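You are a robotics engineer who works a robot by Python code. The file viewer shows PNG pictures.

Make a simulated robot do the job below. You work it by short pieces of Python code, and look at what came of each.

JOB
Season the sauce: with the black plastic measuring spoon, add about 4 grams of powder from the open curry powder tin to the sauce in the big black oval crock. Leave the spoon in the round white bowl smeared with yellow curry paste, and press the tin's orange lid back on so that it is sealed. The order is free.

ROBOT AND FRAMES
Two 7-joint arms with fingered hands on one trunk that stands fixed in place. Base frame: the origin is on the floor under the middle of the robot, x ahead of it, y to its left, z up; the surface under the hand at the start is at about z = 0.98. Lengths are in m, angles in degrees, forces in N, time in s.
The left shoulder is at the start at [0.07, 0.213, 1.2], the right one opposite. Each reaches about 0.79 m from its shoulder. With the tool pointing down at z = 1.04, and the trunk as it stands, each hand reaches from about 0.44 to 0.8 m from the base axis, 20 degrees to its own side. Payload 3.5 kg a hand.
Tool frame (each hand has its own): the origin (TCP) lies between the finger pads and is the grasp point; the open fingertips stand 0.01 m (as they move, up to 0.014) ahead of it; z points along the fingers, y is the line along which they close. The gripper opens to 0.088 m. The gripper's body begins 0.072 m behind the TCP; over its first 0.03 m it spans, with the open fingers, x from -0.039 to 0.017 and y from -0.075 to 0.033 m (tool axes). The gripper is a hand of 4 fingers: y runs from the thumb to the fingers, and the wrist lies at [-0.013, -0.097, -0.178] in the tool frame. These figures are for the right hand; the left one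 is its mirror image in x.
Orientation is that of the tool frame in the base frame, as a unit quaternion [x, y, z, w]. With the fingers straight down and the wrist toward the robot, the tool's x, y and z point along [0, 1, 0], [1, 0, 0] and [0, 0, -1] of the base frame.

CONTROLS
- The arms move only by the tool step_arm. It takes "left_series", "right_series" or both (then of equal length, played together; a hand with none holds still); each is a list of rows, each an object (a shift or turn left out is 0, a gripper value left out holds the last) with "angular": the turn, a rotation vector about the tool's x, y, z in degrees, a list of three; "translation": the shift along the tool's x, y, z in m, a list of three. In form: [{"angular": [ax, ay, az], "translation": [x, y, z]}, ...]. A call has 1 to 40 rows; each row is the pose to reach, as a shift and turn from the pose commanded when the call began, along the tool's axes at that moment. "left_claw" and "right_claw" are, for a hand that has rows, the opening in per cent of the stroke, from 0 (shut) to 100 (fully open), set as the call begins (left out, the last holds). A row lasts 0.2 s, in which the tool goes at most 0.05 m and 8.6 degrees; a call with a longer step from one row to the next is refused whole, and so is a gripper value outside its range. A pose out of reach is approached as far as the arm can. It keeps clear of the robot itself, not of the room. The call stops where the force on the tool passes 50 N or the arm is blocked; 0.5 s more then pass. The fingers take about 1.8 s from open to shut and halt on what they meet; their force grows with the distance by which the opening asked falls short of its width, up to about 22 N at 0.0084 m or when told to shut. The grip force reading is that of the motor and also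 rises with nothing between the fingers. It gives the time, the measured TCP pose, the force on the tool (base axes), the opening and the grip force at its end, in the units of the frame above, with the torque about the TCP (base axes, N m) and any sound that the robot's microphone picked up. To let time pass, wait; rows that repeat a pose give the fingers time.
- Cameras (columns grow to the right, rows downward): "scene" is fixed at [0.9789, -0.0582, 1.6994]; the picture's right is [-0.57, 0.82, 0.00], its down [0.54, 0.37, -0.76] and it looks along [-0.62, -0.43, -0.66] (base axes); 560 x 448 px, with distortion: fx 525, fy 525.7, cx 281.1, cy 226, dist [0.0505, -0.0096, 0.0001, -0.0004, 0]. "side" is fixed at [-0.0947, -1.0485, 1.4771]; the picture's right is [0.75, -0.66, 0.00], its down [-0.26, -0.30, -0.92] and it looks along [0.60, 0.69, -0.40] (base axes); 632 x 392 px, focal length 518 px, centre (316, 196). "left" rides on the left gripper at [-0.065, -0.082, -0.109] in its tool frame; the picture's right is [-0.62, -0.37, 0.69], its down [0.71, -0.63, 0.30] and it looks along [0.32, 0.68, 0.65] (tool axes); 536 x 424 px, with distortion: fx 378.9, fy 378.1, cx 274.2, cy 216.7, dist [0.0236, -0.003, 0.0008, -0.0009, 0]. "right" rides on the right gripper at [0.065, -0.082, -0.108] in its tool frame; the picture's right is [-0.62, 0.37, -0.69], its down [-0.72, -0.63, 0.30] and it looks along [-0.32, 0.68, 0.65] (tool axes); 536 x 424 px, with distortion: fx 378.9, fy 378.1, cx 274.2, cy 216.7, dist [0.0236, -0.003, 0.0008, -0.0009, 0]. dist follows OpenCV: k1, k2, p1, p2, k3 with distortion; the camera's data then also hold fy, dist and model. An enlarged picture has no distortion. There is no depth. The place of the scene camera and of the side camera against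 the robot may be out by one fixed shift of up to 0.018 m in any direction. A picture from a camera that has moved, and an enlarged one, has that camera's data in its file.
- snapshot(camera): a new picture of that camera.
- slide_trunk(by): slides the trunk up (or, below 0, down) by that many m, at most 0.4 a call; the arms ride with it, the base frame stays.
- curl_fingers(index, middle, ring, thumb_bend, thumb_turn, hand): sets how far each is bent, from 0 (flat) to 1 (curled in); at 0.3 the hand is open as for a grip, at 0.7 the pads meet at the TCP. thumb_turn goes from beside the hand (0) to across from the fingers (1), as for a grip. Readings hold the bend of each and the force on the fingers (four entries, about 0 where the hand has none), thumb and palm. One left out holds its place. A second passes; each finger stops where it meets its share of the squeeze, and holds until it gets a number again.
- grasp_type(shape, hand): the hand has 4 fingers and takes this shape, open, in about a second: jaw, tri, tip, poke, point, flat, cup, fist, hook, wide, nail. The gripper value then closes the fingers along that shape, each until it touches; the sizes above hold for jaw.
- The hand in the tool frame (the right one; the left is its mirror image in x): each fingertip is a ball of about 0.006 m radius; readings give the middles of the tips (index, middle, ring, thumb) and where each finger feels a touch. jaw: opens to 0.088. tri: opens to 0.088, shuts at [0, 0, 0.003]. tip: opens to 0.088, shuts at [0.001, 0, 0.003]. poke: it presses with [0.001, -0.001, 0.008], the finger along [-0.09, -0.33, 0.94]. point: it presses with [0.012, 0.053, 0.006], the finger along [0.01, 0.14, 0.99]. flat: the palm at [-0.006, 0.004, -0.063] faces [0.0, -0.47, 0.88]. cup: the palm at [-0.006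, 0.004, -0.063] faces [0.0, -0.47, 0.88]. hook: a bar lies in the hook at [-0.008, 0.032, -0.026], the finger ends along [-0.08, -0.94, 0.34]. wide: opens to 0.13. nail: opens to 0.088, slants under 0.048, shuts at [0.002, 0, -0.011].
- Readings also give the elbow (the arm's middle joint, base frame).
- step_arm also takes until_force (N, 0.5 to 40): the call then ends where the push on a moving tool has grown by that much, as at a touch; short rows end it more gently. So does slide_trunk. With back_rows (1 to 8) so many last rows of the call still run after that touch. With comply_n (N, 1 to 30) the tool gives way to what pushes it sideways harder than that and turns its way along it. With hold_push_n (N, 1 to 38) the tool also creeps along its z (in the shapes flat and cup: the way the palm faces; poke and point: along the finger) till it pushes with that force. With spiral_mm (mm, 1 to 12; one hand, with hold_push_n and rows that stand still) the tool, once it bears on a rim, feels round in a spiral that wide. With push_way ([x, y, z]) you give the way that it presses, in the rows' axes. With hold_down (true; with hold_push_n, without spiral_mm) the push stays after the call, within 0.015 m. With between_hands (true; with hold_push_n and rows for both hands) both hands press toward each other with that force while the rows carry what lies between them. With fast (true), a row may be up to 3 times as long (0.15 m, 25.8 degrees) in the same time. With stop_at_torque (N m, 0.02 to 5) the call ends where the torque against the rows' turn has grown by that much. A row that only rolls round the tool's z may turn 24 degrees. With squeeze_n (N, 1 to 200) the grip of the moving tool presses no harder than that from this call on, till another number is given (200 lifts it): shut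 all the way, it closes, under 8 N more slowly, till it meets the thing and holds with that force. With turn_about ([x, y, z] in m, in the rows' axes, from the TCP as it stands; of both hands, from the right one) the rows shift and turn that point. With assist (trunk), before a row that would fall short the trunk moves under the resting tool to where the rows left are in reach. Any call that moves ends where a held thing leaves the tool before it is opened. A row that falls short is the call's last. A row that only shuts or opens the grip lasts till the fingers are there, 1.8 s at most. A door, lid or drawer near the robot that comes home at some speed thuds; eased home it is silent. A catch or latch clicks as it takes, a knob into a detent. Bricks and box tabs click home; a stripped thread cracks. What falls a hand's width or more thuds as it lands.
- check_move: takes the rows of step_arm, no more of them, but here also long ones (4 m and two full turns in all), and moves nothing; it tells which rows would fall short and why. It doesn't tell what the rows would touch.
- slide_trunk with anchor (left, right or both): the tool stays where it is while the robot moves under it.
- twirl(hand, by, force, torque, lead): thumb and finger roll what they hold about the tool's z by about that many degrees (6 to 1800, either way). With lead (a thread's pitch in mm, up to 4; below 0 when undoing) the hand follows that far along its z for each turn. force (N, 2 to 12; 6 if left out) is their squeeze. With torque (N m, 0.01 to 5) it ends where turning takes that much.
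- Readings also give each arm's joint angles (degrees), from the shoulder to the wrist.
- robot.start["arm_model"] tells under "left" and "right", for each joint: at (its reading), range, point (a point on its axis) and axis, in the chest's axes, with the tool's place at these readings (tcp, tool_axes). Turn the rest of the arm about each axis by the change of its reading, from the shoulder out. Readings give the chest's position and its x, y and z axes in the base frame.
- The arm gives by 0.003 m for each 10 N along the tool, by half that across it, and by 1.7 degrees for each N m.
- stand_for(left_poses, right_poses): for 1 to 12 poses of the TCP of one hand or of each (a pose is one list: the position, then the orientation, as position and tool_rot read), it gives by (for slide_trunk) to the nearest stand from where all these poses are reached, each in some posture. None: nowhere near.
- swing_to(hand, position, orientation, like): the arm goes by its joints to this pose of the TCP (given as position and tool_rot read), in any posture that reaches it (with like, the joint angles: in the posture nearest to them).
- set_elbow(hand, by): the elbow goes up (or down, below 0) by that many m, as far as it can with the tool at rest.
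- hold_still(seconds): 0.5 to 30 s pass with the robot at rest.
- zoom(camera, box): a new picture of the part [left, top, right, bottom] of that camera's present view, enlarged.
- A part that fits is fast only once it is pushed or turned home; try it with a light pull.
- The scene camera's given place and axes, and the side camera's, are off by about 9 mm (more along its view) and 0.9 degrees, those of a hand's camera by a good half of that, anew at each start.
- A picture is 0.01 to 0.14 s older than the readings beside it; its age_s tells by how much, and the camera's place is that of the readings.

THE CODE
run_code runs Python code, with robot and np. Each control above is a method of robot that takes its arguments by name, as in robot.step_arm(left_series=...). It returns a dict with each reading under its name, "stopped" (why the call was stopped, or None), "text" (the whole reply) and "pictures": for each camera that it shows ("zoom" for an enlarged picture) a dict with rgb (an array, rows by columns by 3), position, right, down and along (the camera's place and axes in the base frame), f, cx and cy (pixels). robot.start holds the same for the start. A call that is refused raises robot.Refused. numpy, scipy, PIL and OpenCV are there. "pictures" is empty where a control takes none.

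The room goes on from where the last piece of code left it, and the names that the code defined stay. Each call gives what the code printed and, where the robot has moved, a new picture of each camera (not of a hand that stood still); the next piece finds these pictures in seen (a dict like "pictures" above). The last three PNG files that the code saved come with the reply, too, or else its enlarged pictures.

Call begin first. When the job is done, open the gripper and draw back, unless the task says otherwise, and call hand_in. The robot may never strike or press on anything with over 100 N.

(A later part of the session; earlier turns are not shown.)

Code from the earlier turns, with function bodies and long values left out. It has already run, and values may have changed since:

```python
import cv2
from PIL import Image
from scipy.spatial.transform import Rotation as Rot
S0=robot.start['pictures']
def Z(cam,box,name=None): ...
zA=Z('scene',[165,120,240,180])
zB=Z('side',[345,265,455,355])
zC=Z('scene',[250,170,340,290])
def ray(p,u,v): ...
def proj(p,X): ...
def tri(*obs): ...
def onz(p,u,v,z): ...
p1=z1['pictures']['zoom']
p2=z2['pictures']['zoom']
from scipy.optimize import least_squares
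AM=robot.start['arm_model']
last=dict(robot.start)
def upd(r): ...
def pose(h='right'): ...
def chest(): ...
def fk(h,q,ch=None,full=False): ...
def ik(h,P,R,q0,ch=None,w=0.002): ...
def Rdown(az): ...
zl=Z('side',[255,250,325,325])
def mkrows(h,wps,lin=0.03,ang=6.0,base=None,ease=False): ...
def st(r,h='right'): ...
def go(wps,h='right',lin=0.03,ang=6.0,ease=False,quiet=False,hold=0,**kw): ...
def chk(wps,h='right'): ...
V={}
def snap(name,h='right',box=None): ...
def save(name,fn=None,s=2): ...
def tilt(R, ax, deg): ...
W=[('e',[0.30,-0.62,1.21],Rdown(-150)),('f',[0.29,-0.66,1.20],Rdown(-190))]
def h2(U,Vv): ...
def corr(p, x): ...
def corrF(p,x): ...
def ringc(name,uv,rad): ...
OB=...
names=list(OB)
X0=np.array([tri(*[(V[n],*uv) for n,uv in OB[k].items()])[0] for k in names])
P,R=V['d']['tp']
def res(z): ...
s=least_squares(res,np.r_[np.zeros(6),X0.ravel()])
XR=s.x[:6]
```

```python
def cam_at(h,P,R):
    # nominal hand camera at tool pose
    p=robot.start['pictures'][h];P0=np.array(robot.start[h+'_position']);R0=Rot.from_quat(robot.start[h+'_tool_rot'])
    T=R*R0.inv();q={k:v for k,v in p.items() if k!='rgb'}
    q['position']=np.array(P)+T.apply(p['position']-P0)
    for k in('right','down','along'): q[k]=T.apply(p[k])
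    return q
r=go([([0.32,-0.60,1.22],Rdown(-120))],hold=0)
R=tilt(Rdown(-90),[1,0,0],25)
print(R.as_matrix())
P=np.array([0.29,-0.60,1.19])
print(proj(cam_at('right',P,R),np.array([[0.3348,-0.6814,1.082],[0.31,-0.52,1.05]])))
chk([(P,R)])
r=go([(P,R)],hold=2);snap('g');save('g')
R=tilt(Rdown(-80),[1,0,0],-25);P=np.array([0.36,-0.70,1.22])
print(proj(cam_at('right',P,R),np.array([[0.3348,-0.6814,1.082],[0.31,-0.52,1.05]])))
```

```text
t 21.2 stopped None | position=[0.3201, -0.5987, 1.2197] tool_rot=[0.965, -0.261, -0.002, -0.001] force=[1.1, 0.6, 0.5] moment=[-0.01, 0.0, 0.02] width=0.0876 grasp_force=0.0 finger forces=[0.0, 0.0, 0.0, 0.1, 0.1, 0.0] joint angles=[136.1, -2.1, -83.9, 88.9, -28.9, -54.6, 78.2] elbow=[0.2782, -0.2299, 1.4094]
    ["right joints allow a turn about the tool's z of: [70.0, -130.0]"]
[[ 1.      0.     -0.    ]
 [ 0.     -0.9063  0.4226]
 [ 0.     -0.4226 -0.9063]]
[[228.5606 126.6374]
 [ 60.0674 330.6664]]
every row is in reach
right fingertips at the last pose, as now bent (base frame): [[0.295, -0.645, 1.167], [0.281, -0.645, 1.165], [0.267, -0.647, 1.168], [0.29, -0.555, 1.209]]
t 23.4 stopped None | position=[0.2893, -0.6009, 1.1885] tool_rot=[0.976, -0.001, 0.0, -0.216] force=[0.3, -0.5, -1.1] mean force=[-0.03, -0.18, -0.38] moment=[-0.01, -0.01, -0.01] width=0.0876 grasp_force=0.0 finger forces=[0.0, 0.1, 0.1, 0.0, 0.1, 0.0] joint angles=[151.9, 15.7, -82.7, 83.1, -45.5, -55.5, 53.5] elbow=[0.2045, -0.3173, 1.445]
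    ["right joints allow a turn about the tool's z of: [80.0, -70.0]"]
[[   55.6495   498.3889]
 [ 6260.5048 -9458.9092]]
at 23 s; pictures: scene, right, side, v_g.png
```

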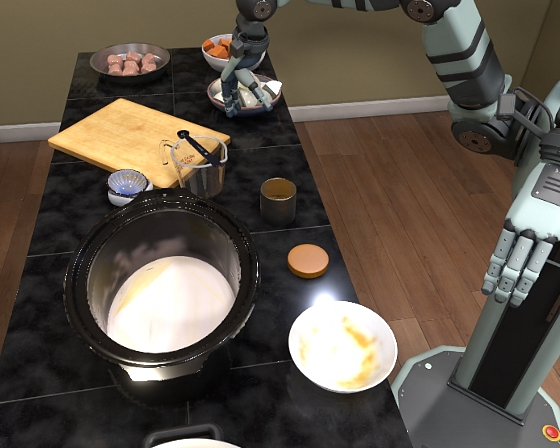

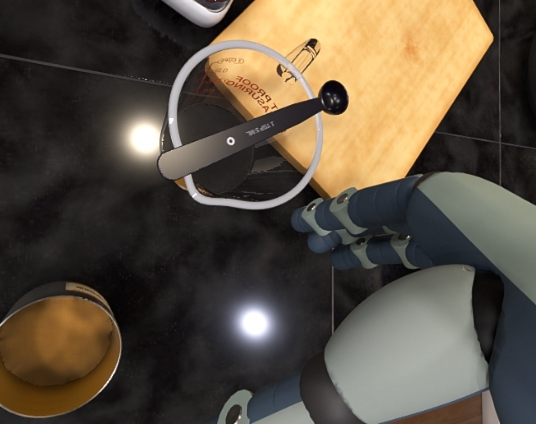

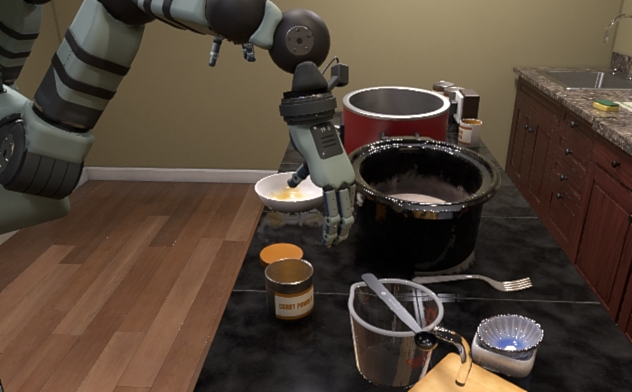

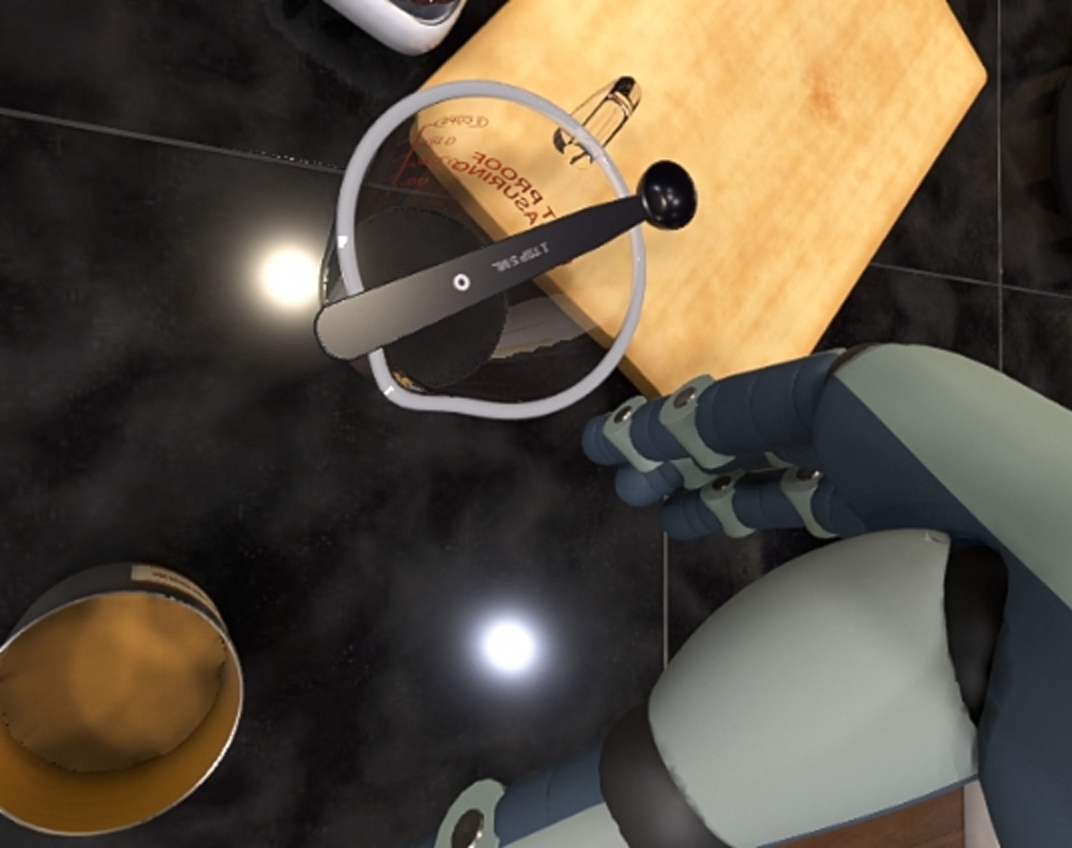

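```python
R=tilt(Rdown(-80),[1,0,0],-20);P=np.array([0.31,-0.56,1.20])
print(proj(cam_at('right',P,R),np.array([[0.3348,-0.6814,1.082],[0.31,-0.52,1.05]])))
chk([(P,R)])
r=go([(P,R)],hold=2);snap('h');save('h')
R=tilt(Rdown(-20),[1,0,0],25);P=np.array([0.30,-0.50,1.17])
print(proj(cam_at('right',P,R),np.array([[0.3348,-0.6814,1.082],[0.31,-0.52,1.05],[0.39,-0.39,0.995]])))
chk([(P,R)])
r=go([(P,R)],hold=2);snap('i');save('i')
```

```text
[[167.7336 246.7966]
 [-24.3032 487.9109]]
every row is in reach
right fingertips at the last pose, as now bent (base frame): [[0.324, -0.605, 1.216], [0.31, -0.609, 1.215], [0.296, -0.611, 1.218], [0.302, -0.514, 1.183]]
t 26.4 stopped None | position=[0.3095, -0.5599, 1.2013] tool_rot=[0.981, 0.089, 0.015, 0.171] force=[0.0, -0.4, 0.2] mean force=[0.37, 0.27, -0.08] moment=[0.02, -0.04, 0.01] width=0.0876 grasp_force=0.1 finger forces=[0.1, 0.0, 0.1, 0.0, 0.0, 0.1] joint angles=[110.5, -16.4, -116.7, 125.6, -58.6, 1.7, 45.8] elbow=[0.3371, -0.1532, 1.314]
    ["right joints allow a turn about the tool's z of: [190.0, -160.0]"]
[[413.7132 309.6039]
 [216.4621 257.1561]
 [ 78.99    77.2155]]
every row is in reach
right fingertips at the last pose, as now bent (base frame): [[0.344, -0.511, 1.147], [0.34, -0.524, 1.146], [0.336, -0.538, 1.148], [0.258, -0.485, 1.189]]
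t 29.8 stopped None | position=[0.3016, -0.5009, 1.169] tool_rot=[0.801, 0.559, -0.124, -0.175] force=[-0.4, 0.1, -0.5] mean force=[0.11, 0.06, 0.07] moment=[0.0, 0.02, 0.02] width=0.0876 grasp_force=0.0 finger forces=[0.1, 0.0, 0.0, 0.1, 0.0, 0.0] joint angles=[145.3, 3.7, -88.6, 100.1, -70.2, -40.3, -2.7] elbow=[0.236, -0.2617, 1.4429]
    ["right joints allow a turn about the tool's z of: [170.0, -50.0]"]
at 30 s; pictures: scene, right, side, v_h.png, v_i.png
```

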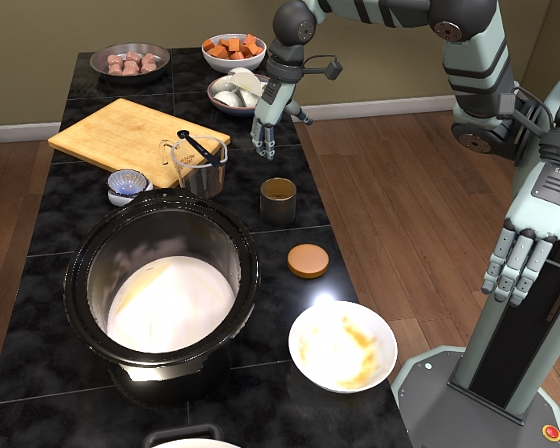

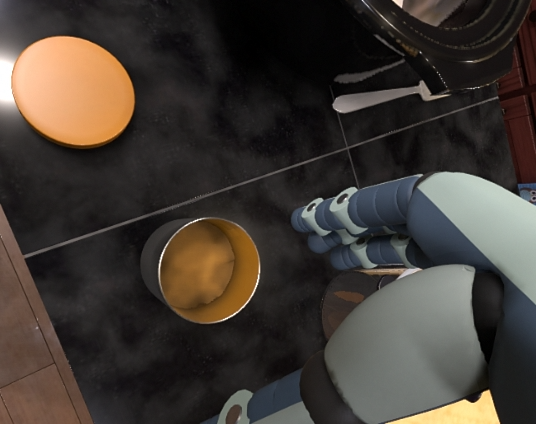

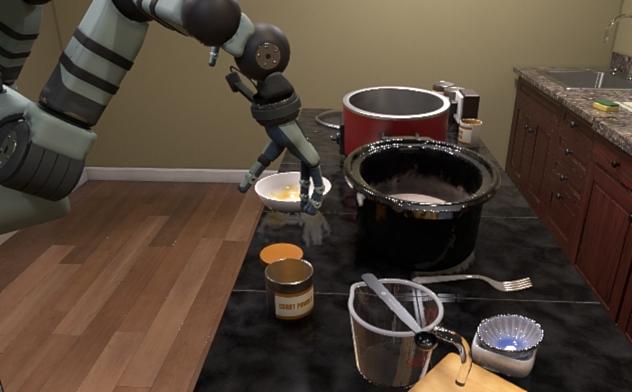

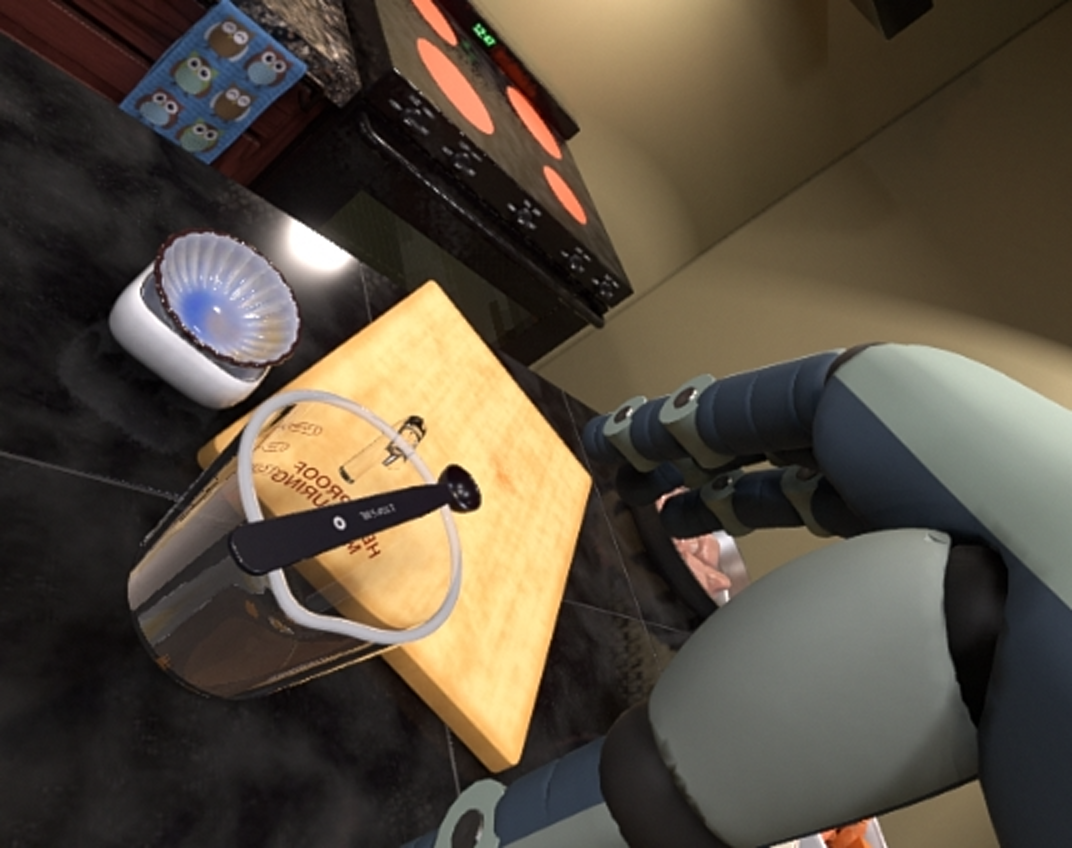

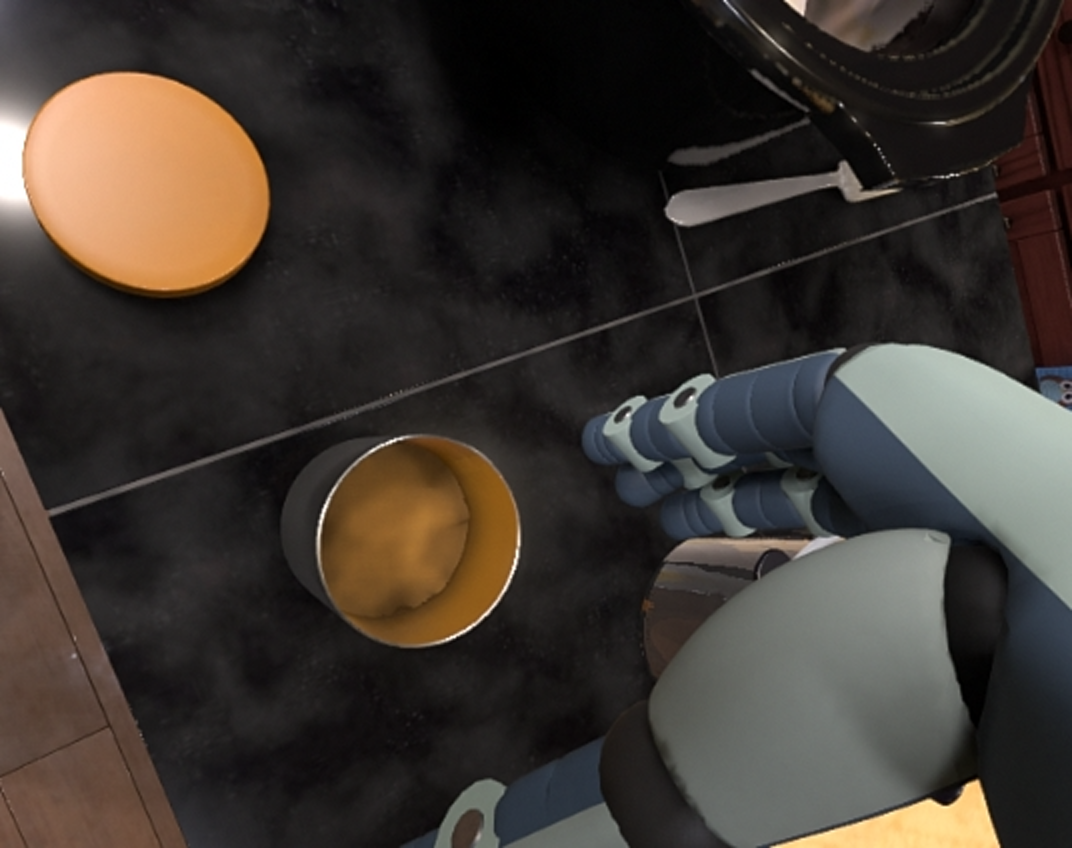

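```python
OB['ring']['g']=ringc('g',h2(461,282),7);OB['ring']['h']=ringc('h',h2(339,523),6)
OB['sb']['g']=h2(667,195);OB['sb']['h']=h2(460,488)
OB['T1']['i']=h2(696,296)
OB['T3']={'d':h2(670,263),'g':h2(1000,286)}
V['zA']=zA;V['zB']=zB;V['zC']=zC;V['p1']=p1;V['p2']=p2;V['zl']=zl
for k in('zA','zC','p1'): V[k]['h']='scene'
for k in('zB','p2','zl'): V[k]['h']='side'
V['s0']=dict(S0['scene'],h='scene');V['d0']=dict(S0['side'],h='side')
OB['ring']['zA']=(305,249);OB['ring']['zB']=(245,124)
OB['sb']['zA']=(136,97);OB['sb']['zB']=(432,317)
OB['T4']={'i':h2(48,513),'zC':(412,204),'zl':(13,209)}
OB['T1']['zB']=(388,133)
CI={'tin':{'b':[h2(*x) for x in[(140,650),(338,635),(245,543),(228,749),(160,588),(175,731),(313,706),(310,572)]],
 'i':[h2(*x) for x in[(318,545),(520,535),(415,436),(415,647),(345,472),(345,618),(492,607),(490,467)]],
 'g':[h2(*x) for x in[(242,700),(125,590),(80,833),(200,620),(190,793),(30,627),(0,810)]],
 'zC':[(152,72),(284,70),(218,31),(218,110)],
 'zl':[(188,118),(437,103),(320,45),(305,176)]},
 'lid':{'i':[h2(*x) for x in[(24,165),(130,72),(270,200),(225,108),(55,95),(160,291),(60,250),(235,269)]],
 'zC':[(253,327),(405,327),(326,275),(330,381)]}}
def camc(n,z):
    p=V[n]
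    if p['h']=='right': return corr(p,z[:6])
    if p['h']=='scene': return corrF(p,z[6:12])
    if p['h']=='side': return corrF(p,z[12:18])
    return p
names=list(OB);cn=list(CI)
def circ_err(p,uv,c):
    X=onz(p,*uv,c[2]);d=np.linalg.norm(X-p['position'])
    f=min(p['f'],1200)
    return (np.linalg.norm(X[:2]-c[:2])-c[3])/d*f
tipsT=np.array([[0.005,0.0491,0.0025],[-0.009,0.0499,0.0023],[-0.0235,0.0501,0.0005]]);tipsU=[h2(604,439),h2(638,483),h2(682,517)]
def res(z):
    X=z[18:18+3*len(names)].reshape(-1,3);C=z[18+3*len(names):].reshape(-1,4);e=[]
    cc={n:camc(n,z) for n in V}
    for k,Xk in zip(names,X):
        for n,uv in OB[k].items():
            e+=list((proj(cc[n],Xk)[0]-uv)*(1.5 if k=='ring' else .7)*min(1,800/V[n]['f']))
    for k,c in zip(cn,C):
        for n,l in CI[k].items():
            e+=[circ_err(cc[n],uv,c)*.8 for uv in l]
    P,R=V['d']['tp'];e+=list(((proj(cc['d'],P+R.apply(tipsT))-tipsU)/2.5).ravel())
    zs=[X[names.index(k)][2] for k in('T1','T2','T3','T4')]
    e+=list((np.array(zs)-np.mean(zs))/0.001)
    return np.r_[e,z[:3]/0.005,z[3:6]/0.01,z[6:9]/0.015,z[9:12]/0.015,z[12:15]/0.015,z[15:18]/0.015]
X0=np.array([tri(*[(V[n],*uv) for n,uv in OB[k].items()])[0] for k in names])
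s=least_squares(res,np.r_[np.zeros(18),X0.ravel(),[0.31,-0.52,1.05,0.033],[0.39,-0.39,0.995,0.036]],loss='soft_l1')
ZC=s.x[:18];print(ZC.reshape(3,6));print(dict(zip(names,s.x[18:18+3*len(names)].reshape(-1,3))));C=s.x[18+3*len(names):].reshape(-1,4);print(C);print(res(s.x).round(1))
print(np.sqrt(np.diag(np.linalg.inv(s.jac.T@s.jac))))
```

```text
[[ 0.0058  0.0036  0.0024 -0.0056  0.0049 -0.0073]
 [ 0.0173  0.0185 -0.0074  0.022   0.0017  0.0055]
 [-0.0106 -0.0014 -0.0079 -0.0013  0.0058 -0.0045]]
{'ring': array([ 0.3349, -0.6814,  1.081 ]), 'sb': array([ 0.3054, -0.7733,  1.0803]), 'T1': array([ 0.4841, -0.6261,  0.9807]), 'T2': array([ 0.0527, -0.628 ,  0.9805]), 'bc': array([ 0.1545, -0.7728,  0.9997]), 'T3': array([ 0.0542, -1.0581,  0.9804]), 'T4': array([ 0.2693, -0.411 ,  0.9802])}
[[ 0.3084 -0.5159  1.0496  0.0354]
 [ 0.3883 -0.3898  0.9932  0.0383]]
[-0.4 -0.3 -0.8  0.1 -0.5 -1.2  1.7 -0.4 -0.7  0.9  0.1  0.5  2.6  1.6 -0.1  0.   0.2 -0.2  0.  -0.7  0.2 -0.7  0.4  1.1 -0.2 -0.2  1.3  0.  -0.3  0.5 -0.1
  0.3 -1.   0.2 -0.2 -0.5  0.3  0.2  0.3  0.1  0.4  0.4 -0.6 -0.1  0.2 -0.9  0.1  0.2 -0.5  0.3  0.8  0.1 -0.3 -0.3 -0.   0.2  0.1 -0.   0.3 -0.4 -0.6  0.7
 -0.2  0.6 -0.5  0.6  0.1 -0.3 -0.2  0.2  0.3 -0.1  0.6 -0.2 -0.6 -1.3  0.   1.  -0.3 -2.   0.2 -0.1  0.5  0.5 -0.2 -0.6 -0.5  0.3  1.3  0.2  0.  -0.5  0.
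  0.   0.6 -0.1  0.1  0.8 -0.2  0.   0.3 -0.6 -0.4 -0.2 -0.3  0.2 -1.3 -0.6 -0.4  0.2  0.1 -0.  -0.2  1.2  0.7  0.5 -0.6  0.5 -0.7  1.2  1.2 -0.5  1.5  0.1
  0.4 -0.7 -0.1 -0.5 -0.1  0.4 -0.3]
[0.001  0.0012 0.0009 0.0045 0.0032 0.0041 0.0109 0.0093 0.0101 0.0095 0.01   0.0085 0.007  0.0041 0.0066 0.0071 0.0076 0.008  0.0004 0.0005 0.0011 0.0009
 0.0012 0.0015 0.0019 0.0016 0.0021 0.0029 0.0018 0.0023 0.003  0.0015 0.0045 0.0043 0.0055 0.0023 0.0011 0.001  0.002  0.0004 0.0005 0.0011 0.0003 0.001
 0.001  0.002  0.0004]
at 30 s; pictures: none, as the robot has not moved
```

```python
def CC(p):
    if isinstance(p,str): p=V[p]
    if p['h']=='right': return corr(p,ZC[:6])
    if p['h']=='scene': return corrF(p,ZC[6:12])
    if p['h']=='side': return corrF(p,ZC[12:18])
    return p
TIN=C[0].copy();LID=C[1].copy()
def oncyl(p,uv,c,r):
    o,d=ray(p,*uv);a=d[:2]@d[:2];b=2*(o[:2]-c[:2])@d[:2];cc=(o[:2]-c[:2])@(o[:2]-c[:2])-r*r
    t=(-b+np.sqrt(b*b-4*a*cc))/2/a;return o+t*d
for n,l in {'i':[(467,520),(440,590),(400,610),(452,472),(425,448),(360,618)],'b':[(280,650),(262,597),(215,570),(265,710),(235,738)],'g':[(100,771),(170,750),(215,700),(30,748)]}.items():
    for uv in l: print(n,oncyl(CC(n),h2(*uv),TIN,0.0345))
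print('spoon')
RING=np.array([0.3349,-0.6814,1.081])
for n,l in {'e':[(28,528),(93,528),(8,700),(88,700),(45,727),(52,262),(92,265),(38,350),(97,350),(24,212),(123,235),(62,185),(85,263)],'c':[(112,672),(280,607),(292,660),(470,572),(475,597),(495,547),(497,609),(521,578)]}.items():
    for uv in l:
        X=onz(CC(n),*h2(*uv),1.081);sd=np.array([-0.0295,-0.0919,0]);sd/=np.linalg.norm(sd);lat=np.cross([0,0,1],sd)
        print(n,uv,X,round((X-RING)@sd,4),round((X-RING)@lat,4))
print('az',np.degrees(np.arctan2(sd[1],sd[0])))
zb1=dict(Z('scene',[280,290,410,400]),h='scene');zb2=dict(Z('side',[245,155,345,220]),h='side');zb3=dict(Z('scene',[50,180,280,400]),h='scene')
```

```text
i [ 0.3246 -0.5464  1.0023]
i [ 0.2945 -0.5475  1.0026]
i [ 0.2813 -0.5373  0.9969]
i [ 0.3395 -0.5308  1.0052]
i [ 0.3429 -0.515   1.0092]
i [ 0.2741 -0.5198  1.0078]
b [ 0.3089 -0.5504  1.0042]
b [ 0.3312 -0.5418  1.0053]
b [ 0.3424 -0.5217  1.0054]
b [ 0.2851 -0.5413  1.01  ]
b [ 0.276  -0.5278  1.0139]
g [ 0.2879 -0.4882  1.0018]
g [ 0.2753 -0.5063  1.004 ]
g [ 0.276  -0.5277  1.0037]
g [ 0.3105 -0.4815  0.9996]
spoon
e (28, 528) [ 0.3421 -0.6834  1.081 ] -0.0003 0.0074
e (93, 528) [ 0.3275 -0.679   1.081 ] 0.0 -0.0077
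e (8, 700) [ 0.357  -0.6425  1.081 ] -0.0438 0.0091
e (88, 700) [ 0.3412 -0.6349  1.081 ] -0.0462 -0.0082
e (45, 727) [ 0.3516 -0.6328  1.081 ] -0.0514 0.001
e (52, 262) [ 0.3151 -0.7607  1.081 ] 0.0816 0.0054
e (92, 265) [ 0.3045 -0.7597  1.081 ] 0.0838 -0.005
e (38, 350) [ 0.3263 -0.7332  1.081 ] 0.052 0.0077
e (97, 350) [ 0.3113 -0.7317  1.081 ] 0.0551 -0.0071
e (24, 212) [ 0.3179 -0.7771  1.081 ] 0.0963 0.013
e (123, 235) [ 0.2922 -0.7702  1.081 ] 0.0976 -0.0135
e (62, 185) [ 0.305 -0.787  1.081] 0.1097 0.0038
e (85, 263) [ 0.3063 -0.7604  1.081 ] 0.0839 -0.0031
c (112, 672) [ 0.3526 -0.6336  1.081 ] -0.0509 0.0022
c (280, 607) [ 0.3431 -0.6842  1.081 ] 0.0002 0.0087
c (292, 660) [ 0.3262 -0.6792  1.081 ] 0.0006 -0.009
c (470, 572) [ 0.3138 -0.7613  1.081 ] 0.0826 0.0043
c (475, 597) [ 0.3042 -0.7576  1.081 ] 0.0819 -0.006
c (495, 547) [ 0.3159 -0.7797  1.081 ] 0.0994 0.012
c (497, 609) [ 0.2943 -0.7648  1.081 ] 0.0918 -0.0132
c (521, 578) [ 0.2979 -0.7847  1.081 ] 0.1096 -0.0036
az -107.79668672538344
at 30 s; pictures: 041_zoom.png, 042_zoom.png, 043_zoom.png
```

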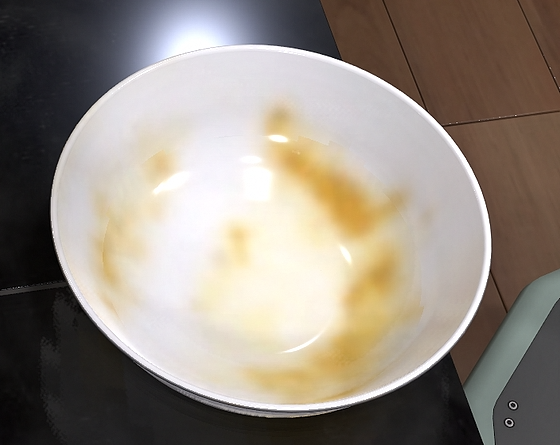

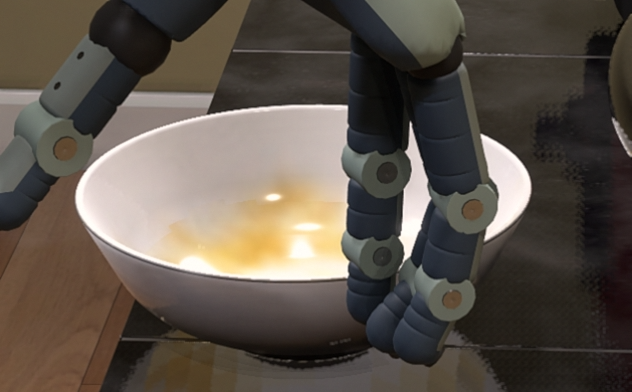

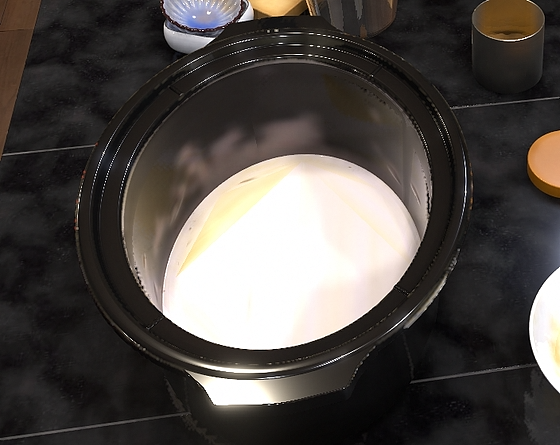

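```python
def fitc(obs,x0):
    def f(c): return [circ_err(CC(p),uv,c) for p,l in obs for uv in l]
    s=least_squares(f,x0);return s.x,np.round(s.fun,1)
BOWL,e=fitc([(zb1,[(51,208),(250,44),(491,255),(290,411),(120,90),(420,110),(440,365),(110,338)]),(zb2,[(76,200),(532,187),(300,105),(280,281),(150,125),(150,262)])],[0.54,-0.23,1.03,0.08]);print(BOWL,e)
def ell_err(p,uv,c):
    X=onz(p,*uv,c[2]);d=X[:2]-c[:2];a=c[5];u=d@[np.cos(a),np.sin(a)];v=d@[-np.sin(a),np.cos(a)]
    return (np.hypot(u/c[3],v/c[4])-1)*np.sqrt(c[3]*c[4])*1000
obs=[(zb3,[(77,230),(473,190),(120,115),(440,95),(130,335),(420,315),(260,378),(190,55),(370,42)]),('d0',[(343,167),(501,177),(420,138),(425,209),(370,145),(480,152),(370,197),(475,202)])]
s=least_squares(lambda c:[ell_err(CC(p),uv,c) for p,l in obs for uv in l],[0.64,-0.49,1.12,0.16,0.13,0.6]);CROCK=s.x;print(CROCK,np.degrees(CROCK[5]),s.fun.round(1))
inn=[(122,220),(430,195),(280,60),(250,350),(160,115),(390,100),(160,315),(390,290)]
for uv in inn: print(onz(CC(zb3),*uv,CROCK[2]-0.012))
for z in (1.0,1.01,1.02,1.03,1.04):
    print(z,[onz(CC(zb3),*uv,z)[:2] for uv in [(163,290),(310,154),(420,245),(215,190),(380,180)]])
print(tri((CC(zb3),310,154),(CC('d0'),440,198)))
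```

```text
[ 0.5451 -0.2288  1.034   0.0816] [-0.3  1.7 -0.7 -1.5 -3.  -1.4  1.1 -1.3 -2.   3.7  0.1  2.   3.   0.7]
[ 0.6445 -0.4884  1.1248  0.18    0.1419  0.706 ] 40.453565635642725 [-6.1  3.4 -5.8 -3.7 -9.4  5.6 -5.9 -3.8 -5.9 -0.3  5.7  6.9  5.5 -5.4 12.4  4.2  2.5]
[ 0.7336 -0.5538  1.1128]
[ 0.585  -0.3918  1.1128]
[ 0.5384 -0.5898  1.1128]
[ 0.7583 -0.4004  1.1128]
[ 0.6434 -0.6176  1.1128]
[ 0.5222 -0.483   1.1128]
[ 0.7735 -0.4678  1.1128]
[ 0.6691 -0.3592  1.1128]
1.0 [array([ 0.7122, -0.5682]), array([ 0.5296, -0.5803]), array([ 0.5545, -0.4315]), array([ 0.6116, -0.6164]), array([ 0.5169, -0.5076])]
1.01 [array([ 0.7163, -0.5606]), array([ 0.5363, -0.5725]), array([ 0.5609, -0.4258]), array([ 0.6172, -0.608 ]), array([ 0.5238, -0.5008])]
1.02 [array([ 0.7204, -0.553 ]), array([ 0.543 , -0.5647]), array([ 0.5673, -0.4202]), array([ 0.6227, -0.5997]), array([ 0.5307, -0.4941])]
1.03 [array([ 0.7245, -0.5453]), array([ 0.5498, -0.5569]), array([ 0.5737, -0.4145]), array([ 0.6283, -0.5914]), array([ 0.5377, -0.4873])]
1.04 [array([ 0.7286, -0.5377]), array([ 0.5565, -0.5491]), array([ 0.5801, -0.4089]), array([ 0.6338, -0.583 ]), array([ 0.5446, -0.4806])]
(array([ 0.6022, -0.538 ,  1.0872]), [0.0283, 0.0283])
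at 30 s; pictures: none, as the robot has not moved
```

```python
r=go([([0.33,-0.62,1.18],Rdown(-18))],hold=1)
for sh in('jaw','tri'):
    upd(robot.grasp_type(shape=sh,hand='right'))
    for cl in(45,18):
        r=upd(robot.step_arm(right_series=[{'translation':[0,0,0]}]*2,right_claw=cl))
        print(sh,cl,r['right_width'],r['right_fingertips'],r['right_bend'])
    P,R=pose()
    u,v=proj(CC('d0'),P+[0,0,0.03])[0]
    p=Z('side',[int(u-60),int(v-45),int(u+60),int(v+35)]);Image.fromarray(p['rgb']).save(f'{sh}.png')
u,v=proj(CC('s0'),P+[0,0,0.03])[0]
p=Z('scene',[int(u-50),int(v-40),int(u+50),int(v+40)]);Image.fromarray(p['rgb']).save(f'tri2.png')
```

```text
t 31.6 stopped None | position=[0.3309, -0.6207, 1.1802] tool_rot=[0.809, 0.588, 0.001, 0.001] force=[-0.4, 0.0, -0.3] moment=[-0.02, 0.02, 0.02] width=0.0876 grasp_force=0.0 finger forces=[0.1, 0.0, 0.0, 0.0, 0.0, 0.1] joint angles=[155.3, 23.4, -87.1, 84.3, -66.4, -24.0, -10.6] elbow=[0.1815, -0.3577, 1.4347]
    ["right joints allow a turn about the tool's z of: [170.0, -40.0]"]
jaw 45 0.0394 [[0.0055, 0.0251, 0.003], [-0.0097, 0.0264, 0.0032], [-0.0232, 0.0261, -0.0002], [-0.0004, -0.0261, 0.0017]] [0.52, 0.52, 0.52, 0.52, 1.0]
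jaw 18 0.0155 [[0.0054, 0.0139, 0.0031], [-0.0087, 0.0134, 0.003], [-0.0231, 0.0141, -0.0003], [-0.0003, -0.0137, 0.0014]] [0.63, 0.63, 0.63, 0.63, 1.0]
tri 45 0.0393 [[0.0071, 0.0257, 0.0028], [-0.0068, 0.0245, 0.0026], [-0.0212, -0.0056, -0.0472], [0.0002, -0.026, 0.0015]] [0.53, 0.53, 0.95, 0.52, 1.0]
tri 18 0.0153 [[0.0076, 0.0117, 0.0036], [-0.0073, 0.0145, 0.0032], [-0.0212, -0.0056, -0.0472], [-0.0007, -0.0118, 0.0019]] [0.65, 0.63, 0.95, 0.64, 1.0]
at 40 s; pictures: scene, right, side, jaw.png, tri.png, tri2.png
```

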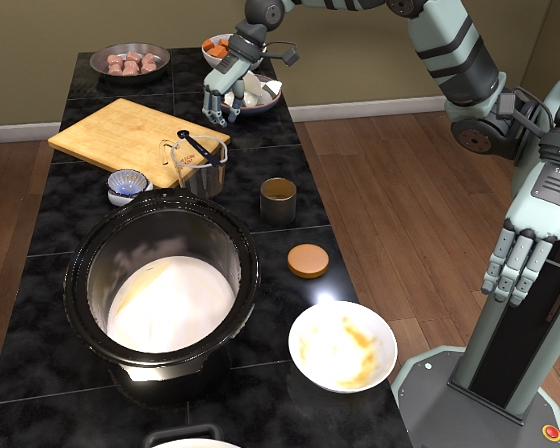

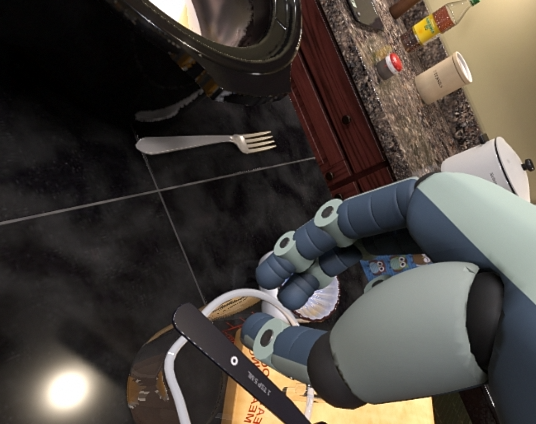

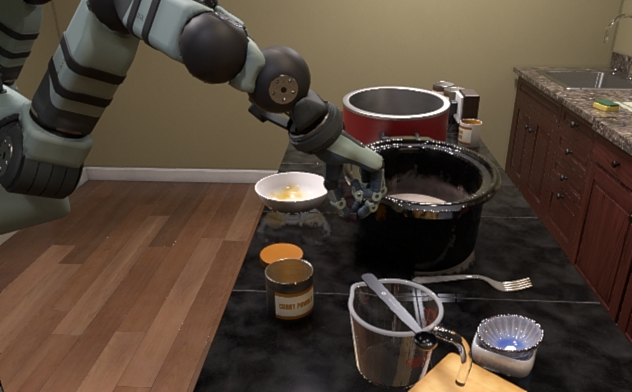

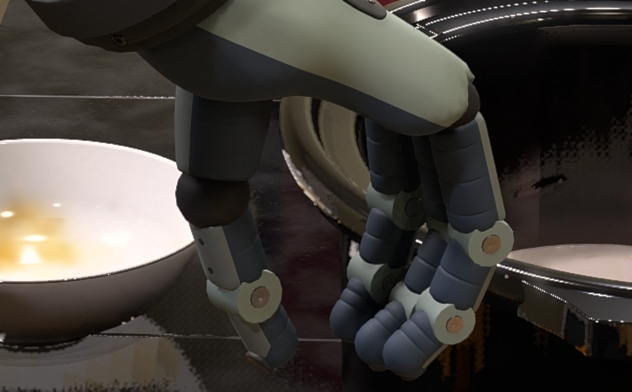

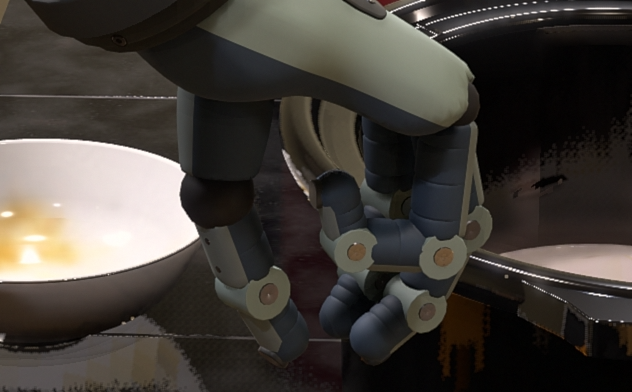

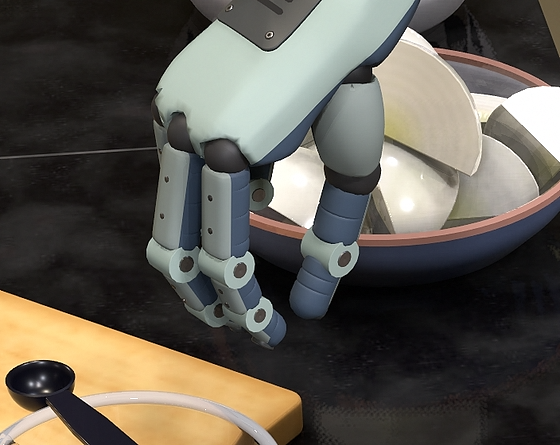

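```python
def Rspoon(az,pitch,roll=0):
    # spoon frame: x = handle->bowl, z = bowl normal
    return Rot.from_euler('ZYX',[az,pitch,roll],degrees=True)
def Gmk(side=-1,pre=0):
    # spoon frame in tool frame
    a=np.radians(pre);s=np.array([side*np.cos(a),0,np.sin(a)]);n=np.array([side*np.sin(a),0,-np.cos(a)])
    return Rot.from_matrix(np.stack([s,np.cross(n,s),n],1))
def toolfor(B,Rs,G,bt):
    R=Rs*G.inv();return np.array(B)-R.apply(bt),R
rng=np.random.default_rng(0)
RG=np.array(AM['right']['range'])
def margin(q): return np.min(np.minimum(q-RG[:,0],RG[:,1]-q))
q0=np.array(last['right_joint angles'])
G=Gmk(-1,0);bt=G.apply([0.108,0,0])+[0,0,0.0025]
import time;t0=time.time()
for az in(-180,-160,-135,-108,-80,-50,-20,20):
    q=q0.copy();out=[]
    for th,z in((0,1.12),(25,1.07),(45,1.0),(70,1.0)):
        P,R=toolfor([TIN[0],TIN[1],z],Rspoon(az,th),G,bt)
        q,e1,e2=ik('right',P,R,q)
        out.append(f'{e1:.3f}/{e2:.0f} m{margin(q):.0f}')
    print(az,out,q.round(0),fk('right',q,full=True)[2][[3,5]].round(2).tolist())
print(time.time()-t0)
```

```text
-180 ['0.000/0 m8', '0.000/0 m9', '0.000/0 m8', '0.006/4 m3'] [165.  42. -79. 141. -81.  41.  -3.] [[0.13, -0.43, 1.39], [0.17, -0.44, 1.15]]
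-160 ['0.000/0 m3', '0.000/0 m15', '0.000/0 m9', '0.001/1 m3'] [167.  42. -86. 135. -81.  20.  -3.] [[0.12, -0.43, 1.4], [0.15, -0.47, 1.16]]
-135 ['0.000/0 m3', '0.000/0 m14', '0.000/0 m9', '0.003/5 m3'] [167.  44. -87. 117. -81.  -6.   5.] [[0.12, -0.44, 1.39], [0.15, -0.54, 1.17]]
-108 ['0.000/0 m8', '0.000/0 m11', '0.000/0 m6', '0.010/12 m3'] [167.  48. -80.  98. -81. -30.  10.] [[0.11, -0.45, 1.37], [0.19, -0.6, 1.19]]
-80 ['0.000/0 m10', '0.000/0 m7', '0.000/0 m4', '0.018/19 m3'] [167.  56. -65.  79. -81. -59.  14.] [[0.11, -0.47, 1.34], [0.25, -0.63, 1.2]]
-50 ['0.000/0 m3', '0.000/0 m3', '0.003/4 m3', '0.002/3 m3'] [ 167.   72.  -26.   64.    7. -112.  -57.] [[0.11, -0.5, 1.27], [0.32, -0.68, 1.16]]
-20 ['0.000/0 m3', '0.003/5 m3', '0.000/0 m4', '0.012/17 m3'] [ 144.   47.  -31.   69.    0. -112.  -89.] [[0.2, -0.44, 1.34], [0.38, -0.63, 1.2]]
20 ['0.000/0 m3', '0.000/0 m10', '0.000/0 m14', '0.003/4 m3'] [ 109.   14.  -54.   69.    0. -112. -151.] [[0.34, -0.31, 1.28], [0.47, -0.55, 1.16]]
3.55053448677063
at 40 s; pictures: none, as the robot has not moved
```

```python
def bfk(h,q,dz=0):
    m=AM[h];N=len(q);R=np.tile(np.eye(3),(N,1,1));t=np.zeros((N,3));pts=[];axs=[]
    for i in range(7):
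        a=np.array(m['axis'][i]);a=a/np.linalg.norm(a);p=np.array(m['point'][i])
        pts.append(R@p+t);axs.append(R@a)
        th=np.radians(q[:,i]-m['at'][i]);K=np.array([[0,-a[2],a[1]],[a[2],0,-a[0]],[-a[1],a[0],0]])
        Ri=np.eye(3)+np.sin(th)[:,None,None]*K+(1-np.cos(th))[:,None,None]*(K@K)
        t=np.einsum('nij,nj->ni',R,p-Ri@p)+t;R=R@Ri
    cp=np.array([0.0021,-0.0017,1.1998+dz])
    return R@np.array(m['tcp'])+t+cp,R@np.array(m['tool_axes']).T,np.stack(pts,1)+cp,np.stack(axs,1)
def bik(h,P,R,Q0,dz=0,it=60,center=0.3):
    rg=np.array(AM[h]['range']);lo,hi=rg[:,0],rg[:,1];q=Q0.copy();Rm=R.as_matrix()
    for k in range(it):
        p,Q,pts,axs=bfk(h,q,dz)
        er=Rot.from_matrix(Rm@Q.transpose(0,2,1)).as_rotvec()
        e=np.concatenate([(P-p)*4,er],1)
        J=np.concatenate([np.cross(axs,p[:,None]-pts)*4,axs],2).transpose(0,2,1)
        Jp=J.transpose(0,2,1)@np.linalg.inv(J@J.transpose(0,2,1)+0.003*np.eye(6))
        g=np.exp(-(q-lo)/10)-np.exp(-(hi-q)/10)
        g=g*center*(k<it-8)
        dq=(Jp@e[...,None])[...,0]+g-(Jp@(J@g[...,None]))[...,0]
        dq=dq/np.maximum(1,np.abs(dq).max(1,keepdims=True)/0.4)
        q=np.clip(q+np.degrees(dq),lo,hi)
    p,Q,pts,axs=bfk(h,q,dz)
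    ep=np.linalg.norm(p-P,axis=1);er=np.degrees(Rot.from_matrix(Rm@Q.transpose(0,2,1)).magnitude())
    mg=np.minimum(q-lo,hi-q).min(1)
    return q,ep,er,mg,pts
def best(P,R,dz=0,h='right',N=40):
    rg=np.array(AM[h]['range']);Q0=rng.uniform(rg[:,0]*.8,rg[:,1]*.8,(N,7))
    q,ep,er,mg,pts=bik(h,P,R,Q0,dz)
    ok=(ep<0.002)&(er<1)&(pts[:,3,2]>1.1)
    if not ok.any(): return None
    i=np.argmax(np.where(ok,mg,-1));return q[i],mg[i],pts[i]
t0=time.time()
for side in(-1,1):
  for pre in(0,20):
    G=Gmk(side,pre);bt=G.apply([0.108,0,0])+[0,0,0.0025]
    b=best(*toolfor([0.3054,-0.7733,1.08],Rspoon(-107.8,0),G,bt),dz=0.05);print('side',side,'pre',pre,'grasp',None if b is None else (b[0].round(0),round(b[1])))
    for az in range(-180,180,30):
        out=[]
        for th,z in((0,1.12),(45,1.0),(65,1.0)):
            b=best(*toolfor([TIN[0],TIN[1],z],Rspoon(az,th),G,bt),dz=0.05,N=24)
            out.append('--' if b is None else f'{b[1]:.0f}')
        print('  ',az,out,None if b is None else b[0].round(0))
print(time.time()-t0)
```

```text
side -1 pre 0 grasp (array([143.,  42., -75.,  78., -57., -12., -20.]), 27)
   -180 ['24', '10', '4'] [161.  51. -69. 140. -78.  53. -12.]
   -150 ['18', '13', '16'] [ 20. 127.  88. 128. -51.   8. -13.]
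   -120 ['8', '21', '25'] [ 25. 122.  88. 108. -50. -30. -12.]
   -90 ['5', '29', '36'] [ 36. 111.  92.  86. -45. -67. -11.]
   -60 ['14', '28', '14'] [  22.   99.  119.   68.  -29. -101.  -25.]
   -30 ['14', '18', '--'] None
   0 ['10', '14', '--'] None
   30 ['21', '23', '11'] [ 107.   17.  -49.   68.  -13. -104. -140.]
   60 ['22', '29', '22'] [105.   5. -36.  80.  60. -72. 150.]
   90 ['31', '33', '16'] [120.   6. -19. 104.  62. -32. 156.]
   120 ['42', '30', '11'] [127.   7. -15. 125.  62.   4. 161.]
   150 ['33', '17', '5'] [159.  61. -43. 139. -73.  99. -18.]
side -1 pre 20 grasp (array([133.,  27., -75.,  96., -48.,   7., -29.]), 36)
   -180 ['33', '16', '5'] [ 65. 116. 115. 139.  64.  44.  36.]
   -150 ['19', '13', '13'] [-49.  48. -98. 131.  70.  18. -24.]
   -120 ['6', '16', '19'] [103. 128.  89. 116.  50. -18. -48.]
   -90 ['--', '27', '31'] [ 78. 116. 100.  97.  50. -50. -73.]
   -60 ['--', '29', '25'] [  3. 116. 122.  81. -38. -82. -39.]
   -30 ['9', '14', '13'] [ 153.   57.  -32.   72.    1. -102.  -93.]
   0 ['13', '23', '8'] [ 130.   39.  -34.   68.    2. -107. -129.]
   30 ['14', '27', '18'] [ 121.   22.  -48.   74.  -21.  -97. -140.]
   60 ['8', '35', '29'] [119.  12. -33.  83.  55. -71. 143.]
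   90 ['6', '39', '31'] [131.   9. -24. 103.  53. -39. 140.]
   120 ['20', '30', '23'] [142.  16. -15. 121.  58.  -6. 130.]
   150 ['35', '23', '8'] [151.  18. -23. 136.  46.  26. 112.]
side 1 pre 0 grasp None
   -180 ['23', '26', '20'] [110. 119.  81.  95.  56. -51. 152.]
   -150 ['19', '13', '25'] [ 31. 107. 122.  79.  29. -89. 144.]
   -120 ['27', '17', '1'] [ 148.   65.  -21.   65.    9. -114.  134.]
   -90 ['20', '15', '--'] None
   -60 ['14', '28', '4'] [ 110.   20.  -49.   68.   -0. -111.   64.]
   -30 ['3', '34', '27'] [102.   4. -48.  78.  50. -86.   4.]
   0 ['1', '28', '25'] [118.   2. -29.  98.  57. -47.   6.]
   30 ['14', '16', '25'] [129.   4. -20. 119.  59. -10.   8.]
   60 ['21', '11', '8'] [134.   8. -21. 136.  59.  29.   6.]
   90 ['20', '15', '2'] [ 61. -13. -76. 142.  60.  77.  89.]
   120 ['20', '22', '10'] [  31.  131.   92.  134.  -37.   22. -158.]
   150 ['21', '22', '16'] [  13.  129.   93.  116.  -57.  -15. -156.]
side 1 pre 20 grasp (array([109.,  32., -47.,  44.,  13., -90., 139.]), 25)
   -180 ['0', '16', '22'] [  13.  125.  113.   95.  -35.  -58. -147.]
   -150 ['11', '21', '17'] [  -3.  114.  130.   77.  -52.  -86. -143.]
   -120 ['27', '25', '11'] [ 149.   50.  -28.   73.   18. -104.  131.]
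   -90 ['21', '31', '9'] [ 133.   34.  -37.   74.    2. -106.  110.]
   -60 ['4', '31', '21'] [123.  14. -50.  83.  -4. -94.  82.]
   -30 ['--', '25', '32'] [125.   9. -33.  92.  52. -66.  27.]
   0 ['--', '16', '31'] [136.   9. -25. 110.  53. -34.  20.]
   30 ['17', '12', '18'] [147.  13. -22. 126.  52.  -2.   9.]
   60 ['19', '16', '7'] [149.   7. -40. 137.  21.  28. -16.]
   90 ['24', '27', '8'] [ 70. 121. 112. 136.  56.  37. -96.]
   120 ['22', '30', '18'] [ 101.  128.   93.  126.   49.    8. -141.]
   150 ['0', '21', '18'] [  49.  129.  104.  113.    4.  -29. -151.]
8.789289951324463
at 40 s; pictures: none, as the robot has not moved
```

```python
def Rtip(az,psi,ang):
    d=np.radians(az+psi);ax=np.array([-np.sin(d),np.cos(d),0])
    return Rot.from_rotvec(ax*np.radians(ang))*Rspoon(az,0)
G=Gmk(-1,10);bt=G.apply([0.108,0,0])+[0,0,0.0025]
B=[0.60,-0.49,1.20]
def track(poses,dz=0.05,N=40,h='right',Q0=None):
    rg=np.array(AM[h]['range']);q=rng.uniform(rg[:,0]*.8,rg[:,1]*.8,(N,7)) if Q0 is None else np.array(Q0,float).reshape(-1,7)
    mm=np.full(len(q),99.);qs=[];ps=[]
    for i,(P,R) in enumerate(poses):
        qn,ep,er,mg,pts=bik(h,P,R,q,dz,it=50 if i==0 else 20)
        ok=(ep<0.002)&(er<1)
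        if i: ok&=np.abs(qn-q).max(1)<60
        mm=np.minimum(mm,np.where(ok,mg,-1));q=qn;qs.append(q);ps.append(pts)
    i=np.argmax(mm);return mm[i],np.array(qs)[:,i],np.array(ps)[:,i]
for az in(-180,-150,-120,-90,-60,-30,0,30,60,90,120,150):
    out=[]
    for psi in(-90,-45,0,45,90):
        m,qs,ps=track([toolfor(B,Rtip(az,psi,a),G,bt) for a in(0,22,45,67,90,112,135)],N=16)
        out.append(f'{psi}: m{m:.0f} wz{ps[-1,5,2]:.2f}' if m>0 else f'{psi}: --')
    print(az,out)
```

```text
-180 ['-90: --', '-45: --', '0: --', '45: --', '90: --']
-150 ['-90: --', '-45: --', '0: --', '45: --', '90: --']
-120 ['-90: --', '-45: --', '0: m22 wz1.16', '45: --', '90: --']
-90 ['-90: --', '-45: --', '0: --', '45: --', '90: --']
-60 ['-90: --', '-45: --', '0: --', '45: --', '90: --']
-30 ['-90: --', '-45: --', '0: --', '45: --', '90: m4 wz1.14']
0 ['-90: --', '-45: --', '0: --', '45: --', '90: m8 wz1.14']
30 ['-90: --', '-45: --', '0: --', '45: --', '90: --']
60 ['-90: --', '-45: --', '0: --', '45: --', '90: --']
90 ['-90: --', '-45: --', '0: --', '45: --', '90: --']
120 ['-90: --', '-45: --', '0: --', '45: --', '90: --']
150 ['-90: --', '-45: --', '0: --', '45: --', '90: --']
at 40 s; pictures: none, as the robot has not moved
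```

```python
t0=time.time()
for side,pre in((-1,10),(1,20)):
  G=Gmk(side,pre);bt=G.apply([0.108,0,0])+[0,0,0.0025]
  print('side',side)
  for az in(-180,-150,-120,-90,-60,-30,0,30,60,90,120,150):
    out=[]
    for psi in(-120,-90,-60,-30,0,30,60,90,120):
        b=best(*toolfor([0.58,-0.50,1.20],Rtip(az,psi,130),G,bt),dz=0.05,N=12)
        out.append(f'{psi}:m{b[1]:.0f},{b[2][5,2]:.2f}' if b else f'{psi}:--')
    print(az,' '.join(f'{o:>13}' for o in out))
print(time.time()-t0)
```

```text
side -1
-180       -120:--        -90:--        -60:--        -30:--    0:m20,1.18   30:m56,1.21         60:--         90:--        120:--
-150       -120:--        -90:--        -60:--        -30:--    0:m38,1.18         30:--         60:--         90:--        120:--
-120       -120:--   -90:m3,1.01        -60:--   -30:m6,1.13    0:m27,1.18         30:--         60:--         90:--        120:--
-90       -120:--        -90:--        -60:--   -30:m7,1.13          0:--         30:--         60:--         90:--  120:m10,1.10
-60  -120:m0,0.97        -90:--   -60:m2,1.07        -30:--          0:--         30:--         60:--         90:--   120:m6,1.10
-30       -120:--        -90:--   -60:m2,1.07        -30:--          0:--         30:--         60:--    90:m2,1.16  120:m13,1.10
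0       -120:--        -90:--        -60:--        -30:--          0:--         30:--    60:m8,1.20   90:m11,1.16  120:m32,1.10
30       -120:--        -90:--        -60:--        -30:--          0:--         30:--         60:--   90:m29,1.16  120:m41,1.10
60       -120:--        -90:--        -60:--        -30:--          0:--   30:m13,1.21   60:m15,1.20   90:m43,1.16  120:m11,1.10
90       -120:--        -90:--        -60:--        -30:--          0:--    30:m3,1.21   60:m29,1.20   90:m46,1.16        120:--
120       -120:--        -90:--        -60:--        -30:--     0:m0,1.18   30:m18,1.21   60:m33,1.20         90:--        120:--
150       -120:--        -90:--        -60:--  -30:m19,1.13          0:--   30:m35,1.21   60:m36,1.20         90:--        120:--
side 1
-180       -120:--        -90:--  -60:m22,1.23  -30:m20,1.25    0:m10,1.23         30:--         60:--         90:--        120:--
-150       -120:--  -90:m27,1.17  -60:m29,1.23  -30:m21,1.25          0:--         30:--         60:--         90:--        120:--
-120       -120:--  -90:m26,1.17  -60:m20,1.23  -30:m16,1.25          0:--         30:--         60:--         90:--        120:--
-90 -120:m21,1.09  -90:m27,1.17  -60:m34,1.23        -30:--          0:--         30:--         60:--         90:--        120:--
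-60 -120:m27,1.09  -90:m26,1.17  -60:m27,1.23        -30:--          0:--         30:--         60:--         90:--        120:--
-30 -120:m34,1.09  -90:m49,1.17        -60:--        -30:--          0:--         30:--   60:m15,1.10         90:--        120:--
0 -120:m31,1.09   -90:m0,1.17        -60:--        -30:--          0:--         30:--         60:--         90:--        120:--
30 -120:m16,1.09        -90:--        -60:--        -30:--          0:--         30:--         60:--         90:--        120:--
60       -120:--        -90:--        -60:--        -30:--    0:m18,1.23    30:m6,1.18         60:--         90:--        120:--
90       -120:--        -90:--        -60:--        -30:--    0:m14,1.23   30:m15,1.18         60:--         90:--        120:--
120       -120:--        -90:--        -60:--  -30:m12,1.25    0:m23,1.23   30:m13,1.18         60:--         90:--        120:--
150       -120:--        -90:--        -60:--  -30:m33,1.25    0:m16,1.23         30:--         60:--         90:--        120:--
15.065394401550293
at 40 s; pictures: none, as the robot has not moved
```

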